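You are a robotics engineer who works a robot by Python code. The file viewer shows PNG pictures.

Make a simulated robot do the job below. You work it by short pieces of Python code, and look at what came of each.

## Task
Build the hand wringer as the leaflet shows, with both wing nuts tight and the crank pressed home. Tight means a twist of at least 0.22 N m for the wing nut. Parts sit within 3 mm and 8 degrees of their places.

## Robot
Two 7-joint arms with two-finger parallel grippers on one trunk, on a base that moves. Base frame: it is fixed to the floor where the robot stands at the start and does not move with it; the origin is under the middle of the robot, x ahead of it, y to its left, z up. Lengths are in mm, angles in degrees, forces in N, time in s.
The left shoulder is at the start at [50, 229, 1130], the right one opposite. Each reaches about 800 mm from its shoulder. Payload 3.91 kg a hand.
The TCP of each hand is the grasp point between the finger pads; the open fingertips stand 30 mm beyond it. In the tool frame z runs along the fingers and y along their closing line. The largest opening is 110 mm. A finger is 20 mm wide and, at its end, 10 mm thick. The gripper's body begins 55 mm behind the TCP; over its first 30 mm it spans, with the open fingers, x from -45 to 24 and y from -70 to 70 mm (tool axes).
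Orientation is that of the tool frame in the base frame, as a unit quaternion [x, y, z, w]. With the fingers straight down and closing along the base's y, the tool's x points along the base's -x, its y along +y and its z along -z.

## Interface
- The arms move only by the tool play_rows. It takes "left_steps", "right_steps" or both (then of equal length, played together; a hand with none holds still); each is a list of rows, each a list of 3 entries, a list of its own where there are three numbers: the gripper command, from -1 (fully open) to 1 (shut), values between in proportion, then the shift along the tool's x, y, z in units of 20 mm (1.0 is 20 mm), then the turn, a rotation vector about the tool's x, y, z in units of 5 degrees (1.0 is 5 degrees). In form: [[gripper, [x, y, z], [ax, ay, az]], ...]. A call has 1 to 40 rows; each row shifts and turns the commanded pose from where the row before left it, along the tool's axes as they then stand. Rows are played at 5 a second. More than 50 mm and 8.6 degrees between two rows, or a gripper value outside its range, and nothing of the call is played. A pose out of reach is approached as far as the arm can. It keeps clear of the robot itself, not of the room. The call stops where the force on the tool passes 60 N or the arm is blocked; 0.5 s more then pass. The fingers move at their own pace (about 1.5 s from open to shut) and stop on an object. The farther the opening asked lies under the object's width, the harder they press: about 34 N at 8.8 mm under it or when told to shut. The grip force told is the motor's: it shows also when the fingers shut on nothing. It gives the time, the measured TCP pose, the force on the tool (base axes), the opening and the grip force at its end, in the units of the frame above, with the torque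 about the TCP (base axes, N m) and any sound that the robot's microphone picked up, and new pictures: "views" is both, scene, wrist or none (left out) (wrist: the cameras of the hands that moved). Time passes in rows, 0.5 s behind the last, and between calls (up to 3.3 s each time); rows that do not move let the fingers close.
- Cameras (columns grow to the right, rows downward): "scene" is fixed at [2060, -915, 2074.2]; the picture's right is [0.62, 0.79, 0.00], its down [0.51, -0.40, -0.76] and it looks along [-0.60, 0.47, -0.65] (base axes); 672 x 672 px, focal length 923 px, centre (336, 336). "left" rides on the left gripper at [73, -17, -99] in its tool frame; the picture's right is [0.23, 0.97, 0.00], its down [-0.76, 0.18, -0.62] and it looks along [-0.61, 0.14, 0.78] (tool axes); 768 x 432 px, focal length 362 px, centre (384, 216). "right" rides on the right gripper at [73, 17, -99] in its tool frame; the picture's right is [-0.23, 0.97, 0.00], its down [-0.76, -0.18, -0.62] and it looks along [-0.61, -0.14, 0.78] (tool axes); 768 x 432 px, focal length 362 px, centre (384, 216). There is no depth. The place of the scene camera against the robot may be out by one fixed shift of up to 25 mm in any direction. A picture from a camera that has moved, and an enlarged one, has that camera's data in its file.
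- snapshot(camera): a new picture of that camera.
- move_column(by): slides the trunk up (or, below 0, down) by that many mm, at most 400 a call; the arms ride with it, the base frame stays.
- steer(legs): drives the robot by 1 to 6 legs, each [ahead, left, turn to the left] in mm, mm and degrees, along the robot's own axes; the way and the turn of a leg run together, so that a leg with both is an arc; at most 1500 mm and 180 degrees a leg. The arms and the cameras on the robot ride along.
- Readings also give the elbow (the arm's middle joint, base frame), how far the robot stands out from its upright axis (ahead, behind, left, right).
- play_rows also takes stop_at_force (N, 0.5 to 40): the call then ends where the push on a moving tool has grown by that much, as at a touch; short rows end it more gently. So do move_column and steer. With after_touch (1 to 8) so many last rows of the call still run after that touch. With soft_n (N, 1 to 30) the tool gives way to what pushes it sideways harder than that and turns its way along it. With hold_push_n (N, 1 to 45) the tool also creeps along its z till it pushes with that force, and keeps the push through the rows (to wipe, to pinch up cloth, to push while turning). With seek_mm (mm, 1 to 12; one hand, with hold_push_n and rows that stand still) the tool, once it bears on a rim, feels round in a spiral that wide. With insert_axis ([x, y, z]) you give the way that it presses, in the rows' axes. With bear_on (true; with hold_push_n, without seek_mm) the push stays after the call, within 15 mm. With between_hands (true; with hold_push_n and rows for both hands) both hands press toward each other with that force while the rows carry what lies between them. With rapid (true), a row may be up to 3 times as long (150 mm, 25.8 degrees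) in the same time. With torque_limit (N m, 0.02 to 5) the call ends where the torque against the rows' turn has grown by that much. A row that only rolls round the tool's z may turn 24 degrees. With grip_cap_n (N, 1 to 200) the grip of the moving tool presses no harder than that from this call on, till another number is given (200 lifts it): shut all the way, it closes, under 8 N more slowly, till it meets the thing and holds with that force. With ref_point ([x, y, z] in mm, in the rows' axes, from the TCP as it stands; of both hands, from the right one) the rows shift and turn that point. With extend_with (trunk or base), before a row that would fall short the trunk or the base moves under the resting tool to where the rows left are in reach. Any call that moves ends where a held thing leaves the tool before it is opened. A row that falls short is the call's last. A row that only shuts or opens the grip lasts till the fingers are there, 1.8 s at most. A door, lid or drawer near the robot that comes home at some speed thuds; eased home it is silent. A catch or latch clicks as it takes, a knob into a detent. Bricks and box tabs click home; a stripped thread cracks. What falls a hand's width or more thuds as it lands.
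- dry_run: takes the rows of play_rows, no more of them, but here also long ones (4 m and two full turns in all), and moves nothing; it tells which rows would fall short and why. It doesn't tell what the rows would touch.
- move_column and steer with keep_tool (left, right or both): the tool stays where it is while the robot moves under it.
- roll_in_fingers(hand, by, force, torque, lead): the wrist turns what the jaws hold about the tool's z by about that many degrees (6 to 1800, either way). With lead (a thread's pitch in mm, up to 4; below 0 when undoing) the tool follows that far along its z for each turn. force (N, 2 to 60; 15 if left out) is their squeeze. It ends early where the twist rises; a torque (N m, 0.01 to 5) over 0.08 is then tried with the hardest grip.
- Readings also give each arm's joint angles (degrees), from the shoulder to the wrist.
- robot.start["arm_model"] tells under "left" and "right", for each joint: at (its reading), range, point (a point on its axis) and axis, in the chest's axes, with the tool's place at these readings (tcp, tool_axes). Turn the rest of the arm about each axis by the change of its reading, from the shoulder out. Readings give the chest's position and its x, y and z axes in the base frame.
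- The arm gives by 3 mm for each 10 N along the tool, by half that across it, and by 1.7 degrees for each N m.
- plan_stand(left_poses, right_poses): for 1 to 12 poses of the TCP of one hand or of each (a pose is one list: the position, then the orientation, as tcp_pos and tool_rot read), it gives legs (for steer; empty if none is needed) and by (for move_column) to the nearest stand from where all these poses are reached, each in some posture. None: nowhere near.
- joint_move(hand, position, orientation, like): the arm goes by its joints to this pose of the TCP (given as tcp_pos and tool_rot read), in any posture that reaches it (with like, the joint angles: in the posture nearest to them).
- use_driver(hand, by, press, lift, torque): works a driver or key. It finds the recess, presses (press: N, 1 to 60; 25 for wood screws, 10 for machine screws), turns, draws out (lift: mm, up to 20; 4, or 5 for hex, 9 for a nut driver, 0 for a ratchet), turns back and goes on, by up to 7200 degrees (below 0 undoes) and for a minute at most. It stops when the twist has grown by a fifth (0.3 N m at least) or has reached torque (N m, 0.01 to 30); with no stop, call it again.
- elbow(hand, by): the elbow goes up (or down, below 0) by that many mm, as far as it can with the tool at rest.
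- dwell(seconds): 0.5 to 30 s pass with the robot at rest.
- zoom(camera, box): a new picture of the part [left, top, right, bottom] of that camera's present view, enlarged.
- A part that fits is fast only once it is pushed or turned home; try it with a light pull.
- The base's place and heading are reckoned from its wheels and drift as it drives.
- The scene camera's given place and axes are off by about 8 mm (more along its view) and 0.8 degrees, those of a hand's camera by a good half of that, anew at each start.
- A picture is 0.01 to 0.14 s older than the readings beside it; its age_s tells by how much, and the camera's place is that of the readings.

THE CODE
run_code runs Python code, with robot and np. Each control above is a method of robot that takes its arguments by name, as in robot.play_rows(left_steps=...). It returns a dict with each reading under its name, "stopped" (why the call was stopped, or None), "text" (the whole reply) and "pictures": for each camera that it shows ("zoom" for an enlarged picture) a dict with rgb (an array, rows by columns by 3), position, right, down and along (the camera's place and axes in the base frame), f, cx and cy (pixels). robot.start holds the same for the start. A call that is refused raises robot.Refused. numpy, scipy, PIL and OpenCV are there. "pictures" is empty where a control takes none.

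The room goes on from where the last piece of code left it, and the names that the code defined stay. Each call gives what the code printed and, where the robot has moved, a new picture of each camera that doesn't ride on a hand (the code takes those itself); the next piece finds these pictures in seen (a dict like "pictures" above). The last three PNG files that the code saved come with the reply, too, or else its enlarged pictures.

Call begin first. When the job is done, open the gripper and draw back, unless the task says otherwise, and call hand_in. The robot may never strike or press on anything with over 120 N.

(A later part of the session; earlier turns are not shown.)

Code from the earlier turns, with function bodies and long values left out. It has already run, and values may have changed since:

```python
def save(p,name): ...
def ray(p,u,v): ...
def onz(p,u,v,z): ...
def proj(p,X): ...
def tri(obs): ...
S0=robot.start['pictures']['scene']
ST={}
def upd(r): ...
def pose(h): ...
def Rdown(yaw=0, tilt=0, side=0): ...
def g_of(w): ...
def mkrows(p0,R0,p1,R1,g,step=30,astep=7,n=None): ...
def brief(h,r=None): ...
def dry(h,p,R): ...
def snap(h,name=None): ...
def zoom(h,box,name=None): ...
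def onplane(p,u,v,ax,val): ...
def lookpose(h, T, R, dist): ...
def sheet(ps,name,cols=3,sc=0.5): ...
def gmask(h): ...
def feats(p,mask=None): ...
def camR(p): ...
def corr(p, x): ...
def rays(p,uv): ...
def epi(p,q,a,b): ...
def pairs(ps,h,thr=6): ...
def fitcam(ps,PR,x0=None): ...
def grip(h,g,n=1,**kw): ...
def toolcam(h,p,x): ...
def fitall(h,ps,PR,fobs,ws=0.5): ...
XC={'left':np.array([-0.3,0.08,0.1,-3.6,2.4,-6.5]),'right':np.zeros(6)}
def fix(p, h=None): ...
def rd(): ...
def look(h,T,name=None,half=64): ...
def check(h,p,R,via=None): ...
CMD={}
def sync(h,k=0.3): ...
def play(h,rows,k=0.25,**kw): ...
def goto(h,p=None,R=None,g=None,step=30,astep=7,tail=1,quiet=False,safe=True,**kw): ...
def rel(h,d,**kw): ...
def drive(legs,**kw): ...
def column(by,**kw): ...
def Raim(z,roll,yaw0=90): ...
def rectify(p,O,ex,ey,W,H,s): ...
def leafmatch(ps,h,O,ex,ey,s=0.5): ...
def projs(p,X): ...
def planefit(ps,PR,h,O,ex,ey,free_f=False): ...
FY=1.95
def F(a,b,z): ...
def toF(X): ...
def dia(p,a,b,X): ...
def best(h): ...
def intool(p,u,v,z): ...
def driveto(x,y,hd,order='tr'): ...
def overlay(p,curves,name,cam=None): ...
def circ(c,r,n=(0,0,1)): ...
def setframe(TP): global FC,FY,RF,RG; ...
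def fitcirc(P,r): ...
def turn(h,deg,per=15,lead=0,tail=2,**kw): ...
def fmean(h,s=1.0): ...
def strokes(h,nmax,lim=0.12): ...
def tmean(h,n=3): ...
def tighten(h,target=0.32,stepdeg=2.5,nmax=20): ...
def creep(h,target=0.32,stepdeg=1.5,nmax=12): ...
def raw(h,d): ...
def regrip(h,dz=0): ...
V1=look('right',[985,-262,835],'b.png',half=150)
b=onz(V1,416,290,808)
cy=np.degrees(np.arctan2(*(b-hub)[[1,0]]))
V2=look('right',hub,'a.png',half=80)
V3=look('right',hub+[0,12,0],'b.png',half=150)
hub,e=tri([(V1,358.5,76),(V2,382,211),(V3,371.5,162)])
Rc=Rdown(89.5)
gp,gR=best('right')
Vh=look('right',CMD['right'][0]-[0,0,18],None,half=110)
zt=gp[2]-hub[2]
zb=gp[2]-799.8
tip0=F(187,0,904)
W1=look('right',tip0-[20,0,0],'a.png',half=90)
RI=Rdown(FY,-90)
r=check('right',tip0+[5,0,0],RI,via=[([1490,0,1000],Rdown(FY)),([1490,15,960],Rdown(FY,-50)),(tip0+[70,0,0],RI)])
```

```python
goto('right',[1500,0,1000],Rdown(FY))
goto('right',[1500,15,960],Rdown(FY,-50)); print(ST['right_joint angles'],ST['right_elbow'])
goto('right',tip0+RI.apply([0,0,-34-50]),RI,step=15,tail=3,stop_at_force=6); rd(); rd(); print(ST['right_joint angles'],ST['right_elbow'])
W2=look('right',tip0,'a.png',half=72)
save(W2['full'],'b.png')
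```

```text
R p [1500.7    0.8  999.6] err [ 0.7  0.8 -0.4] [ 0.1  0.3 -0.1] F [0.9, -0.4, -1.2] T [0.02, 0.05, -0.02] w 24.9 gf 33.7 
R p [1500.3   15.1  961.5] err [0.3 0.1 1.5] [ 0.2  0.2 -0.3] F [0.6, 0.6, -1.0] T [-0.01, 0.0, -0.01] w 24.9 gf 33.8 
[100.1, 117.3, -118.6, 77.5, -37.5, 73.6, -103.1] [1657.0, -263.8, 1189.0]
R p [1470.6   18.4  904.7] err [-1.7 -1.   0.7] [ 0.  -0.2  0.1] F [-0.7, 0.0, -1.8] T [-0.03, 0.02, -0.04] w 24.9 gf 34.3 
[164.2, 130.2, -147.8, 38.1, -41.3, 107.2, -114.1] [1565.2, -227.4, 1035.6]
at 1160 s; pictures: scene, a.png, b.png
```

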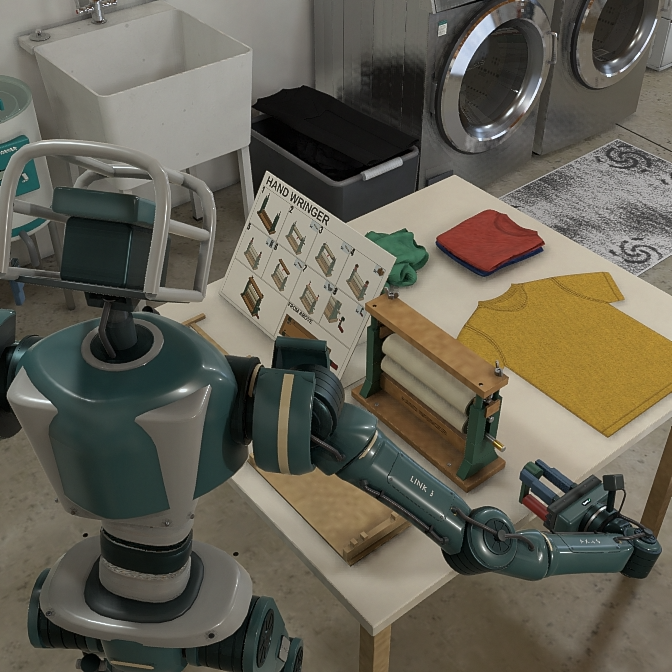

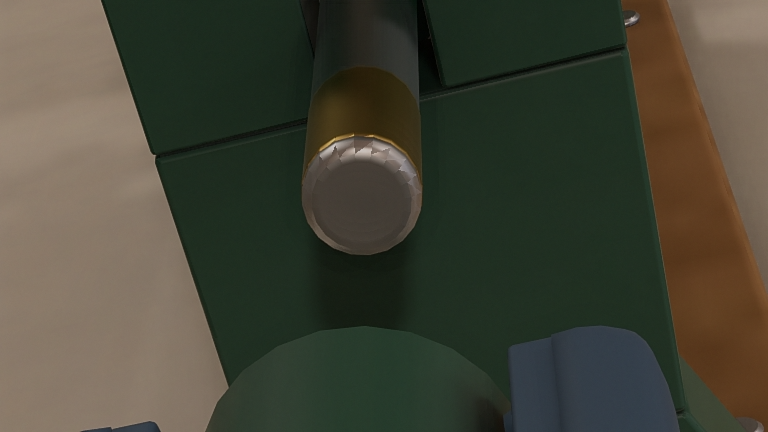

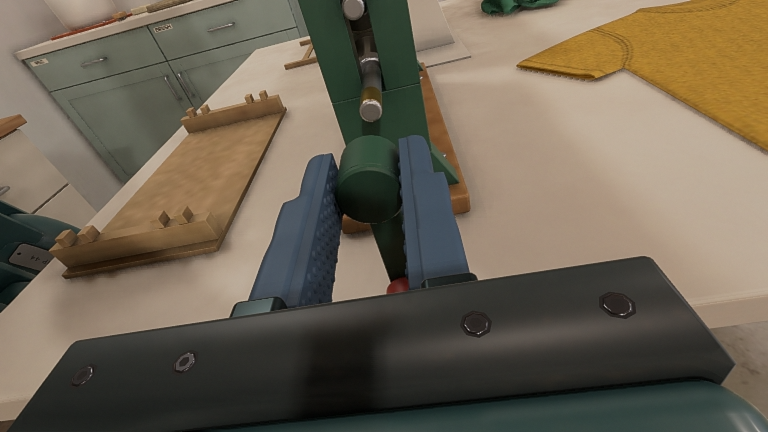

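```python
tip,e=tri([(W1,243,227.5),(W2,361.5,202)]); print(tip,e,toF(tip))
br,e=tri([(W1,417.5,187),(W2,364.5,113)]); print(br,e,toF(br))
hubT=np.array([-0.9,0.2,34.0])
def aim(gap): return tip-RI.apply(hubT+[0,0,gap])
goto('right',aim(20),RI,step=8,stop_at_force=4,tail=1)
goto('right',aim(10),RI,step=4,stop_at_force=4,tail=3); p,R=best('right'); print(ST['right_joint angles'],R.inv().apply(tip-p))
W3=look('right',tip+[5,0,0],None,half=80); tc=toolcam('right',W3,XC['right']); zt=R.inv().apply(tip-p)[2]
overlay(W3,[(circ([hubT[0],hubT[1],34],13),'red'),(circ([hubT[0],hubT[1],zt+1.5],6),'yellow'),(circ([hubT[0],hubT[1],zt+21.5],6),'yellow')],'a.png',tc)
z=zoom('scene',[470,415,550,495],'b.png')
```

```text
[1386.58   14.21  904.75] [[1.5, 2.7], [-2.9, 3.1]] [185.13  -2.39 904.75]
[1364.31   13.36  905.3 ] [[1.6, 3.2], [-2.9, 3.3]] [162.84  -2.52 905.3 ]
R p [1439.2   15.4  905.2] err [-1.4 -0.4 -0.5] [ 0.1 -0.3 -0.2] F [1.0, -0.3, -1.4] T [-0.02, 0.01, 0.04] w 24.9 gf 34.0 
R p [1430.6   16.2  906.1] err [0.  0.8 0.4] [ 0.1 -0.2 -0.2] F [-0.7, 0.6, -1.5] T [-0.03, -0.02, -0.01] w 24.9 gf 34.6 
[160.7, 134.4, -146.5, 51.6, -41.1, 98.6, -109.9] [-1.16 -0.06 44.01]
at 1164 s; pictures: scene, a.png, b.png
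```

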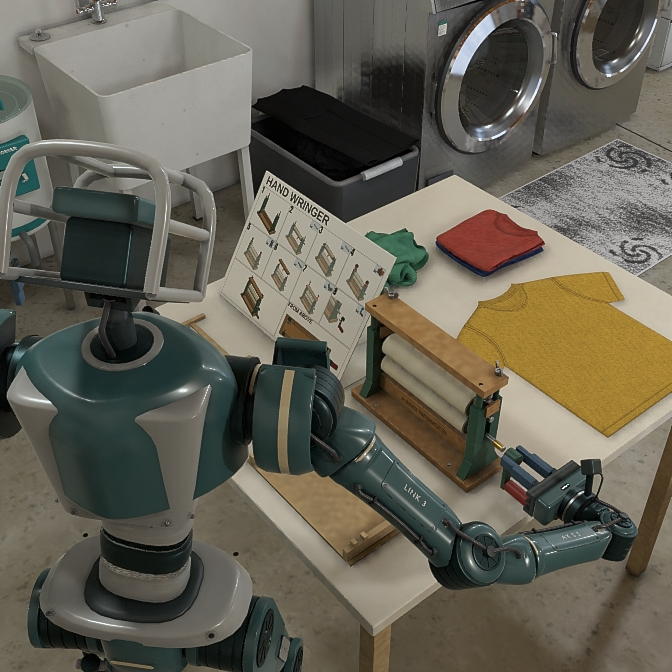

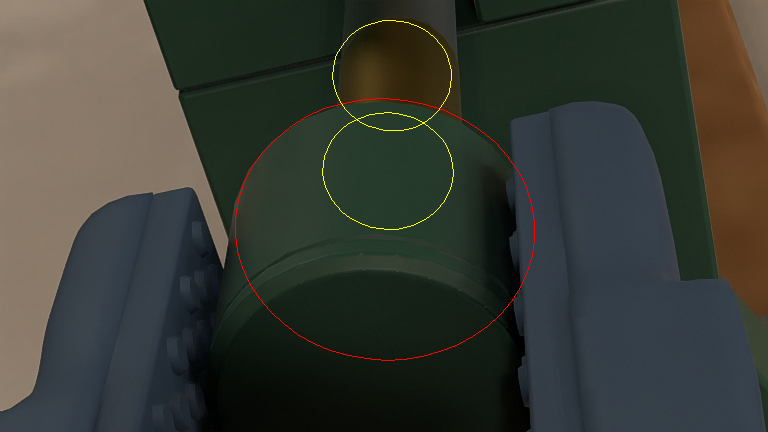

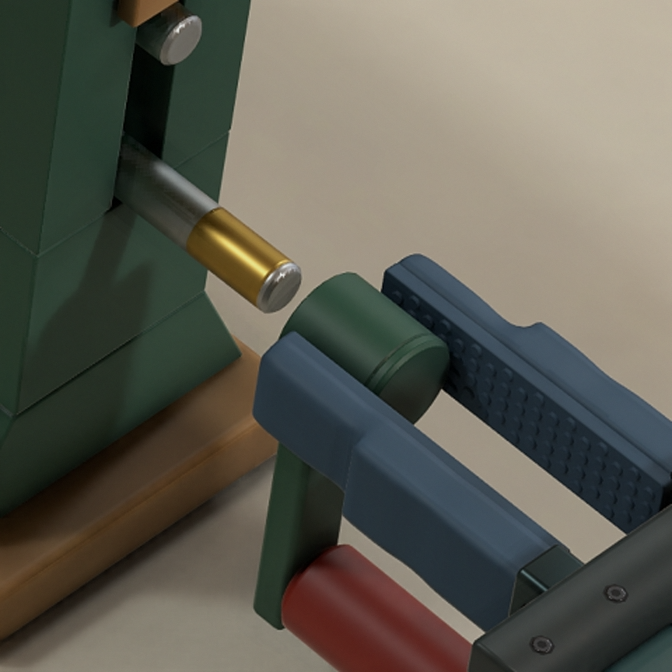

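```python
rel('right',RI.apply([0,0.9,3]),tail=2)
rel('right',RI.apply([0,0,24]),step=0.8,stop_at_force=6)
p,R=best('right'); print('depth',34-R.inv().apply(tip-p)[2],R.inv().apply(tip-p),ST['right_force'],ST['right_ft_torque'],ST['right_joint angles'])
z=zoom('scene',[470,415,550,495],'b.png')
W4=look('right',tip-[15,0,0],'a.png',half=90)
```

```text
R p [1426.6   16.4  905.2] err [-0.9 -0.  -0.6] [-0.1 -0.1  0. ] F [-0.4, 0.2, -1.3] T [-0.06, 0.03, -0.02] w 24.9 gf 33.9 
R p [1403.1   16.   906.1] err [-0.2  0.4  0.5] [ 0.1 -0.1  0. ] F [-0.4, 0.6, -0.8] T [0.0, -0.01, 0.04] w 24.9 gf 34.1 
depth 17.224408046950376 [-1.06 -0.07 16.78] [0.1, -0.2, -2.2] [0.03, -0.03, -0.01] [161.9, 137.2, -146.1, 56.6, -43.7, 95.1, -107.5]
at 1172 s; pictures: scene, b.png, a.png
```

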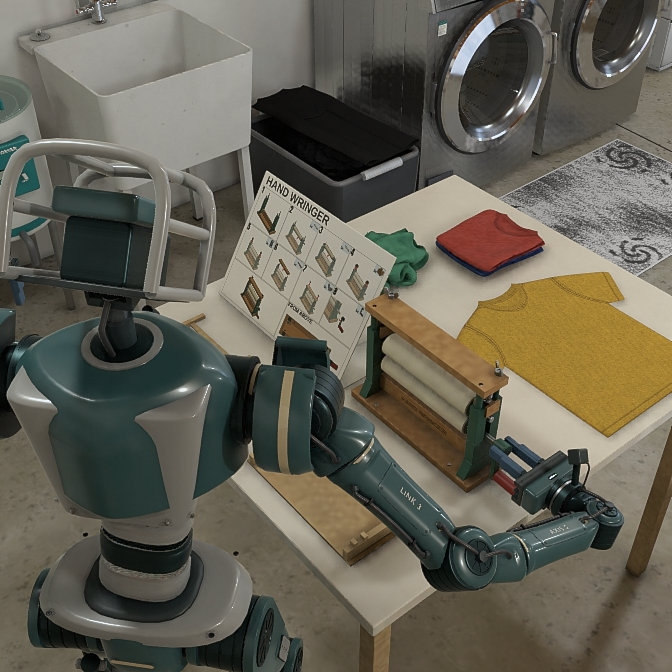

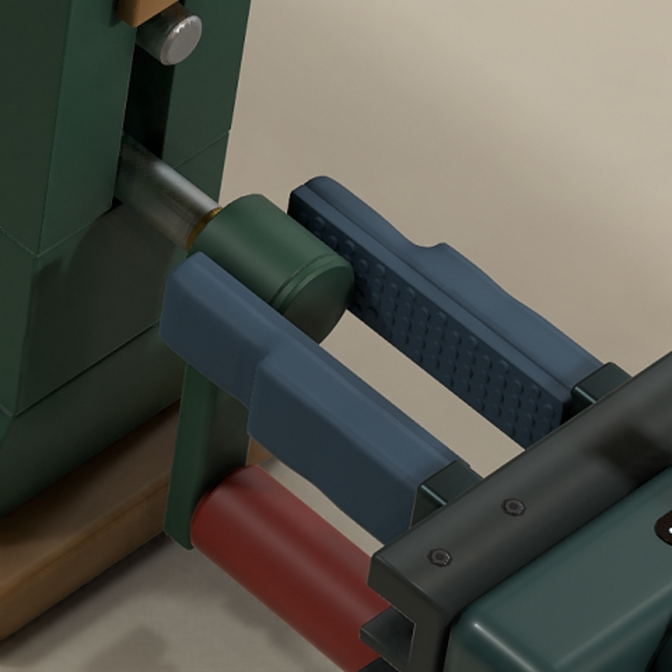

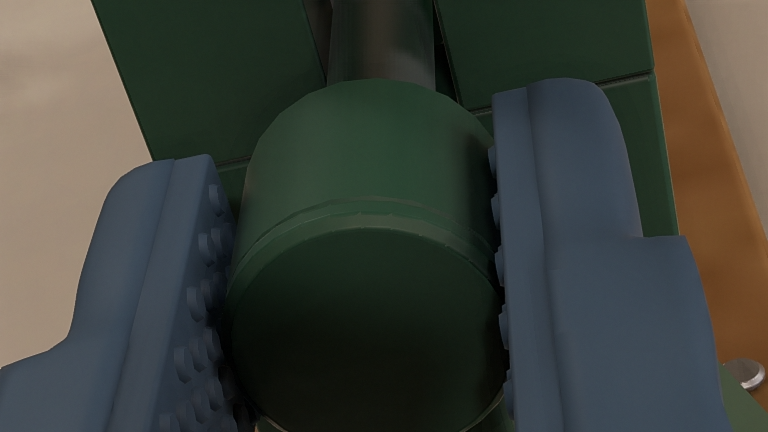

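```python
def sounds(r): return [l for l in r['text'].split('\n') if any(w in l.lower() for w in('sound','heard','click','crack','thud','snap'))]
def pushstep(d,n=2):
    r=play('right',[[1,[0,0,d/n/20],[0,0,0]]]*n+[[1,[0,0,0],[0,0,0]]]*2,k=0)
    p,R=pose('right'); print('cmd',d,'depth',round(34-RI.inv().apply(tip-p)[2],1),'F',r.get('right_mean force'),'T',ST['right_ft_torque'],r['stopped'] or '',sounds(r)); return r
for i in range(14):
    r=pushstep(1.0)
    if r['right_mean force'][0]>22 or r['stopped'] or sounds(r): break
z=zoom('scene',[470,415,550,495],'b.png')
W4=look('right',tip-[15,0,0],'a.png',half=90)
```

```text
cmd 1.0 depth 18.5 F [0.66, 1.69, -3.06] T [-0.01, -0.03, -0.03]  []
cmd 1.0 depth 18.5 F [1.49, 0.59, -3.4] T [0.01, -0.09, -0.01]  []
cmd 1.0 depth 20.9 F [-0.02, 0.42, -1.61] T [-0.01, -0.01, -0.02]  []
cmd 1.0 depth 21.2 F [0.11, -0.25, -2.83] T [-0.02, -0.07, -0.01]  []
cmd 1.0 depth 21.3 F [0.62, 0.52, -3.3] T [-0.01, -0.1, -0.02]  []
cmd 1.0 depth 22.3 F [1.62, 0.11, -4.18] T [0.03, -0.05, -0.01]  []
cmd 1.0 depth 22.3 F [4.2, 0.23, -4.29] T [0.03, -0.1, 0.3]  ['heard: snap']
at 1178 s; pictures: scene, b.png, a.png
```

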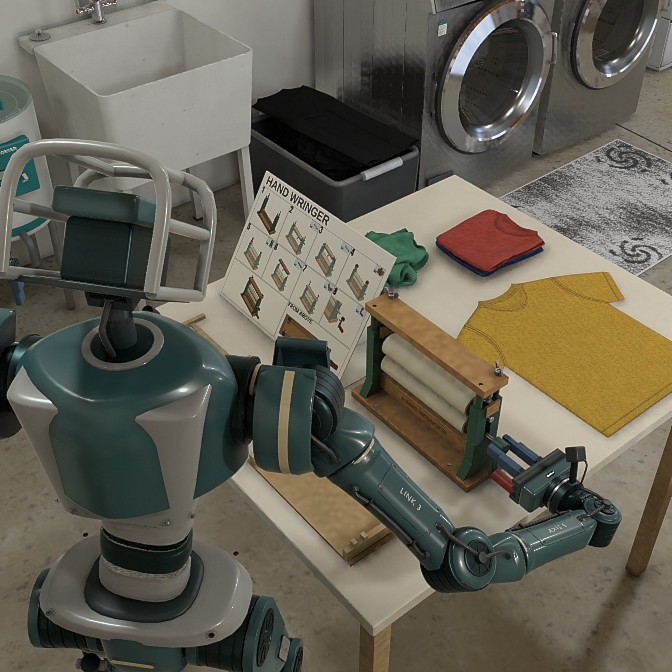

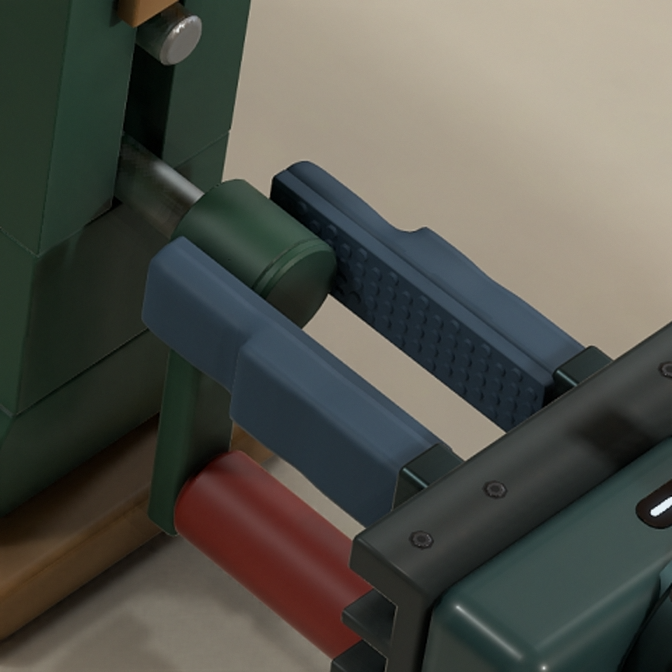

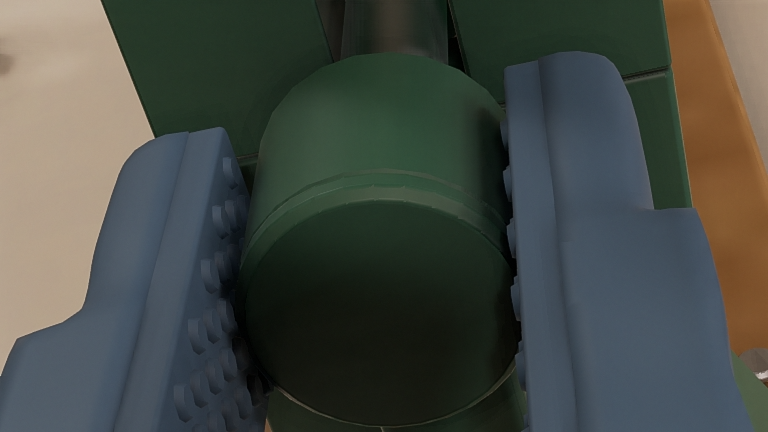

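```python
n=0
for i in range(6):
    r=pushstep(1.0); n+=1
    if r['right_mean force'][0]>14 or r['stopped']: break
r=pushstep(-(n+1.0),3)
for i in range(9):
    r=pushstep(-1.0)
    if r['right_mean force'][0]<-7 or r['stopped']: break
z=zoom('scene',[470,415,550,495],'b.png')
```

```text
cmd 1.0 depth 22.4 F [7.36, 1.81, -3.71] T [0.03, -0.08, 0.2]  []
cmd 1.0 depth 22.4 F [8.5, -0.31, -1.2] T [0.0, -0.06, 0.19]  []
cmd 1.0 depth 22.7 F [11.4, 0.51, -2.12] T [-0.03, -0.09, 0.22]  []
cmd 1.0 depth 22.7 F [13.21, 2.23, -1.54] T [0.01, -0.07, 0.22]  []
cmd 1.0 depth 22.7 F [14.44, 0.24, -1.73] T [0.0, -0.04, 0.26]  []
cmd -6.0 depth 22.3 F [3.87, 0.62, -4.48] T [-0.01, -0.02, 0.14]  []
cmd -1.0 depth 22.3 F [-0.08, 0.33, -5.1] T [0.04, 0.0, 0.16]  []
cmd -1.0 depth 22.3 F [-1.07, 1.05, -4.9] T [0.02, -0.01, 0.14]  []
cmd -1.0 depth 22.3 F [-3.15, -0.44, -5.06] T [-0.02, -0.01, 0.13]  []
cmd -1.0 depth 22.3 F [-4.59, 2.17, -5.4] T [-0.01, -0.04, 0.15]  []
cmd -1.0 depth 22.3 F [-7.97, 0.9, -5.53] T [0.01, -0.04, 0.08]  []
at 1188 s; pictures: scene, b.png
```

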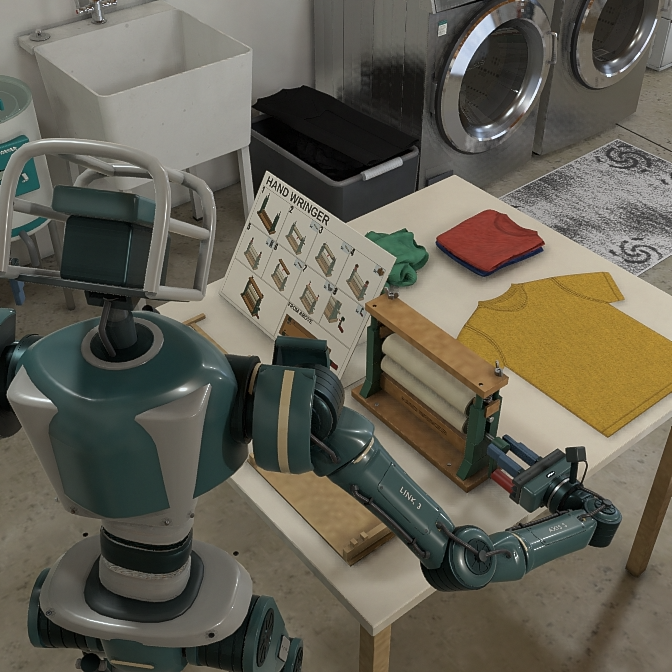

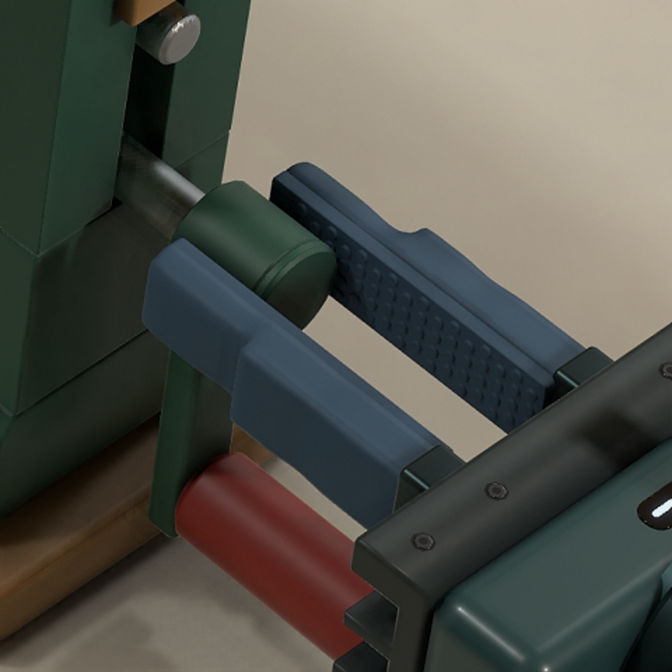

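```python
r=pushstep(5.0,3); r=pushstep(-1.0)
grip('right',g_of(32),3); grip('right',g_of(50),3); sync('right',1)
rel('right',RI.apply([0,0,-65]),step=5,stop_at_force=4)
rd(); W=look('right',tip-[20,0,-20],None,half=200)
goto('right',[1500,15,970],Rdown(FY,-50),step=15)
goto('right',[1520,0,1020],Rdown(FY,0))
z=zoom('scene',[340,270,560,490],'b.png')
goto('right',[1450,-150,1080],Rdown(80,10),g=-1)
goto('right',[1335,-140,1000],Rdown(90,35),tail=2); rd(); rd(); print(ST['right_joint angles'],ST['right_elbow'])
K1=look('right',F(135,0,965),'a.png',half=200)
```

```text
cmd 5.0 depth 22.3 F [0.91, 2.83, -5.0] T [-0.02, -0.08, 0.21]  []
cmd -1.0 depth 22.3 F [0.01, 1.4, -4.93] T [0.0, -0.1, 0.15]  []
R p [1461.9   17.8  906.3] err [-0.7  1.1 -0.1] [ 0.1  0.  -0.1] F [0.0, -0.7, 0.0] T [0.01, -0.01, 0.0] w 50.2 gf 0.0 
R p [1499.8   14.8  969.9] err [-0.2 -0.2 -0.1] [ 0.   0.1 -0.2] F [0.7, 0.5, 0.3] T [0.01, 0.03, -0.01] w 50.2 gf 0.0 
R p [1519.7    0.3 1019.4] err [-0.3  0.3 -0.6] [-0.   0.2 -0.3] F [0.3, -0.9, 0.4] T [0.01, -0.03, 0.01] w 50.2 gf 0.0 
Traceback (most recent call last):
  File "code145", line 9, in <module>
    goto('right',[1450,-150,1080],Rdown(80,10),g=-1)
    ~~~~^^^^^^^^^^^^^^^^^^^^^^^^^^^^^^^^^^^^^^^^^^^^
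  File "code18", line 31, in goto
    if 'every row is in reach' not in t: raise RuntimeError('DRY: '+t)
                                         ^^^^^^^^^^^^^^^^^^^^^^^^^^^^^
RuntimeError: DRY: right hand would fall short: row 10 (row 10: joint 4 at its end (1 is at the shoulder); short by 12.0 mm and 5.0 degrees; the last pose is in reach with the trunk moved by -50.0 mm; with extend_with the robot looks for a place from which the rows are in reach)
at 1200 s; pictures: scene, b.png
```

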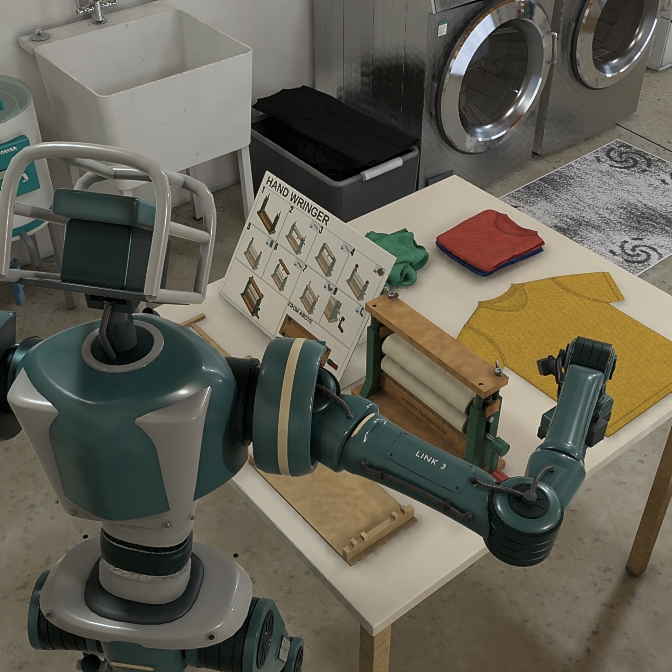

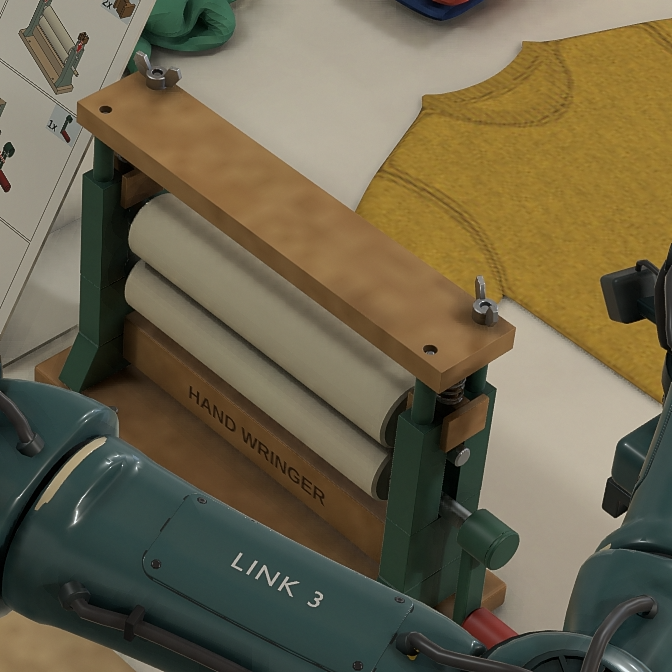

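```python
goto('right',[1480,-50,1140],Rdown(30),g=-1)
drive([[-100,-20,0],[0,0,-35]])
rd(); print(ST['right_tcp_pos'],ST['left_tcp_pos'])
goto('right',[1400,-170,1090],Rdown(95,20))
goto('right',[1340,-120,1010],Rdown(95,38),tail=2); rd(); rd(); print(ST['right_joint angles'],ST['right_elbow'])
K1=look('right',F(130,0,975),'a.png',half=190)
goto('right',[1100,-125,1010],Rdown(95,38),tail=2); rd(); rd(); print(ST['right_joint angles'],ST['right_elbow'])
K2=look('right',F(-130,0,975),'b.png',half=190)
```

```text
R p [1481.5  -47.4 1140.8] err [1.5 2.6 0.8] [-0.1  0.3  0.1] F [-0.1, 0.5, -0.5] T [0.03, -0.01, -0.02] w 109.6 gf 0.0 
drive None [1326.9, -628.6, 100.3] [1326.4, -630.5, 1221.3] [391.0, 295.0, 597.0, 588.0]
[1822.5, -337.5, 1140.4] [887.1, -358.5, 1132.6]
R p [1400.  -170.4 1091. ] err [ 0.  -0.4  1. ] [0.1 0.1 0.2] F [1.5, -0.1, 0.4] T [-0.01, 0.01, 0.0] w 109.6 gf 0.0 
R p [1340.6 -120.6 1010.2] err [ 0.6 -0.6  0.2] [ 0.2  0.2 -0.1] F [-0.6, 0.2, 0.1] T [0.01, -0.01, -0.01] w 109.6 gf 0.0 
[73.2, 33.4, -82.4, 114.2, -141.3, 89.7, -96.8] [1649.7, -259.0, 1145.3]
R p [1100.  -126.2 1011.1] err [ 0.  -1.2  1.1] [ 0.1  0.1 -0. ] F [0.7, 0.0, 0.1] T [-0.01, 0.04, -0.01] w 109.6 gf 0.0 
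[76.9, -12.0, -85.1, 67.6, -142.6, 87.6, -96.1] [1407.4, -271.1, 1155.2]
at 1214 s; pictures: scene, a.png, b.png
```

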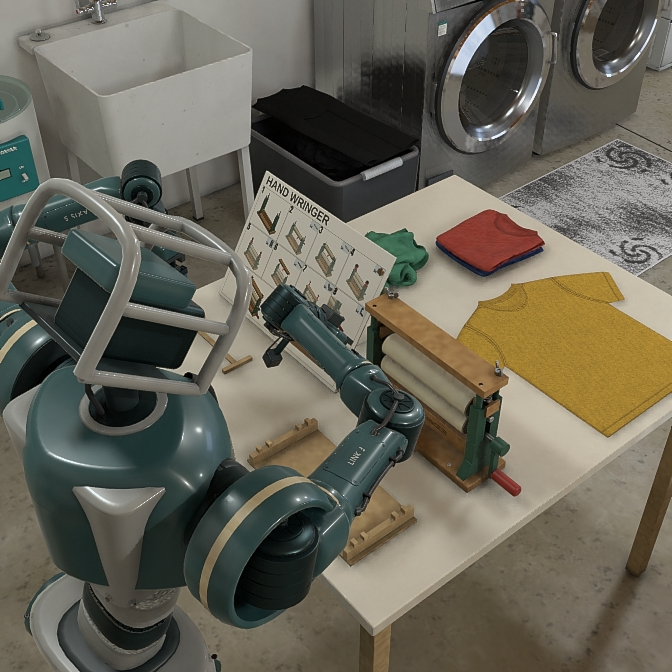

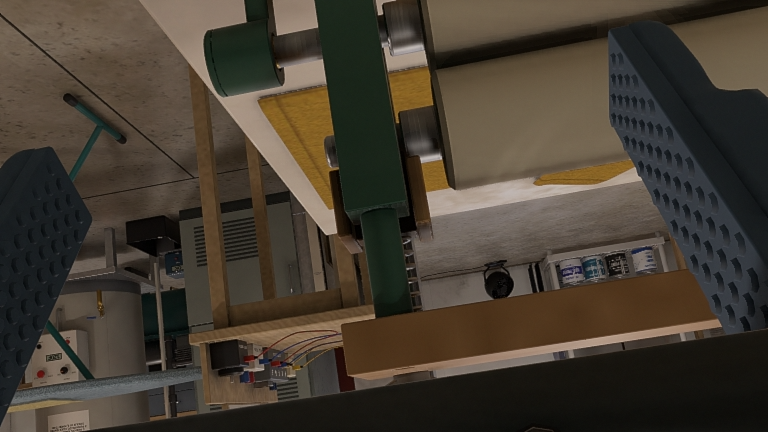

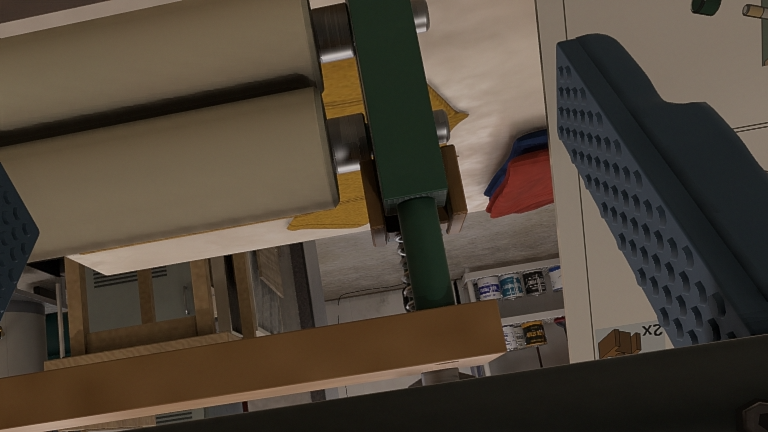

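```python
goto('right',[1160,-110,1025],Rdown(130,42),tail=2); rd(); rd()
K3=look('right',F(-135,0,1005),None,half=70)
goto('right',[1250,-115,1025],Rdown(55,42),tail=2); rd(); rd()
K4=look('right',F(135,0,1005),None,half=70)
sheet([np.rot90(K3['rgb'],2),np.rot90(K4['rgb'],2)],'a.png',2,0.9)
goto('right',[1450,-220,1100],Rdown(90,10))
goto('right',[1650,-300,1130],Rdown(90),g=-1)
grip('left',-1,1)
drive([[-130,60,0]])
S=snap('scene')
sheet([S0['rgb'][150:600,80:672],S['rgb'][150:600,80:672]],'b.png',2,1.2)
z=zoom('scene',[335,280,555,500],'c.png')
print(ST['left_width'],ST['right_width'],ST['left_tcp_pos'],ST['right_tcp_pos'])
```

```text
R p [1159.5 -110.7 1025.4] err [-0.5 -0.7  0.4] [-0.1 -0.1  0.1] F [0.0, -1.0, -0.4] T [-0.05, 0.0, -0.01] w 109.6 gf 0.1 
R p [1249.1 -115.2 1025.5] err [-0.9 -0.2  0.5] [-0.1  0.1 -0.1] F [-0.2, 0.0, 0.8] T [0.0, 0.01, 0.0] w 109.6 gf 0.3 
R p [1449.5 -219.8 1100.7] err [-0.5  0.2  0.7] [-0.3  0.1  0.3] F [0.5, 0.3, -0.2] T [0.02, -0.01, -0.01] w 109.6 gf 0.1 
R p [1650.7 -301.1 1129.5] err [ 0.7 -1.1 -0.5] [0.2 0.1 0.2] F [-0.3, -1.1, -0.4] T [-0.01, 0.02, -0.03] w 109.6 gf 0.0 
drive None [1291.5, -771.0, 100.0] [1288.6, -770.4, 1219.0] [391.0, 295.0, 597.0, 602.0]
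109.3 109.6 [852.8, -495.5, 1132.7] [1615.4, -440.5, 1130.3]
at 1227 s; pictures: scene, a.png, b.png, c.png
```

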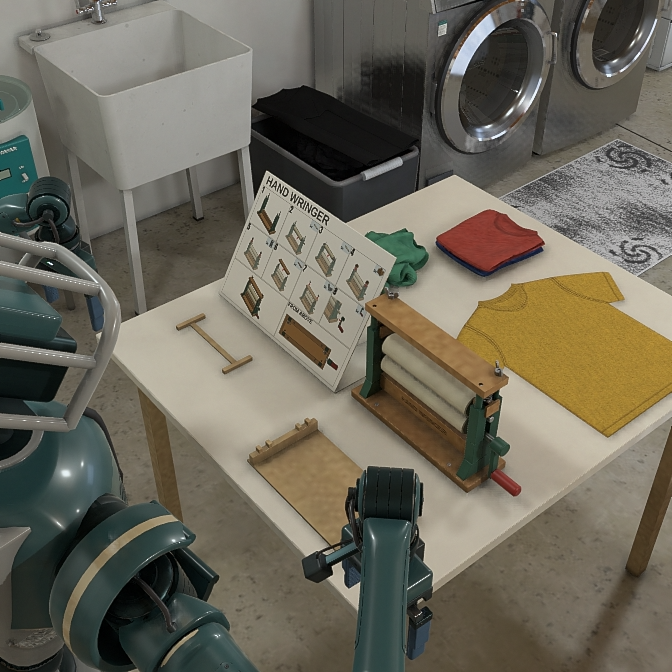

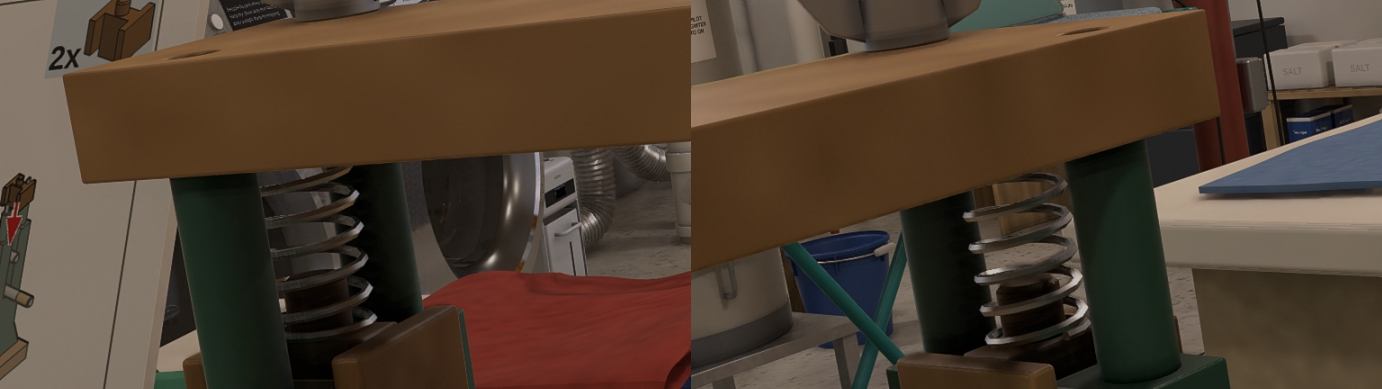

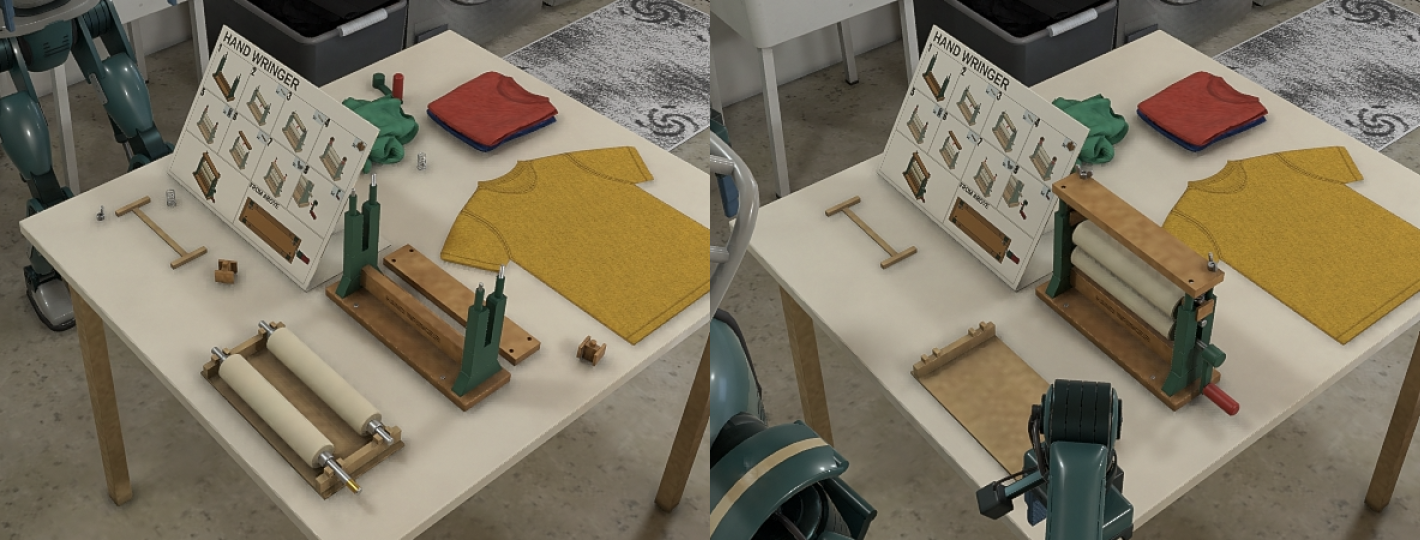

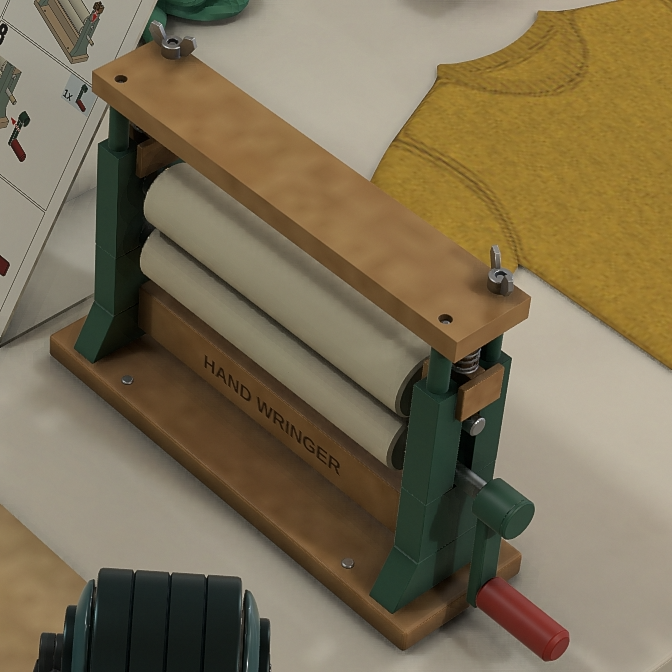

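Request:
hand_in()

```text
Handed in.
```

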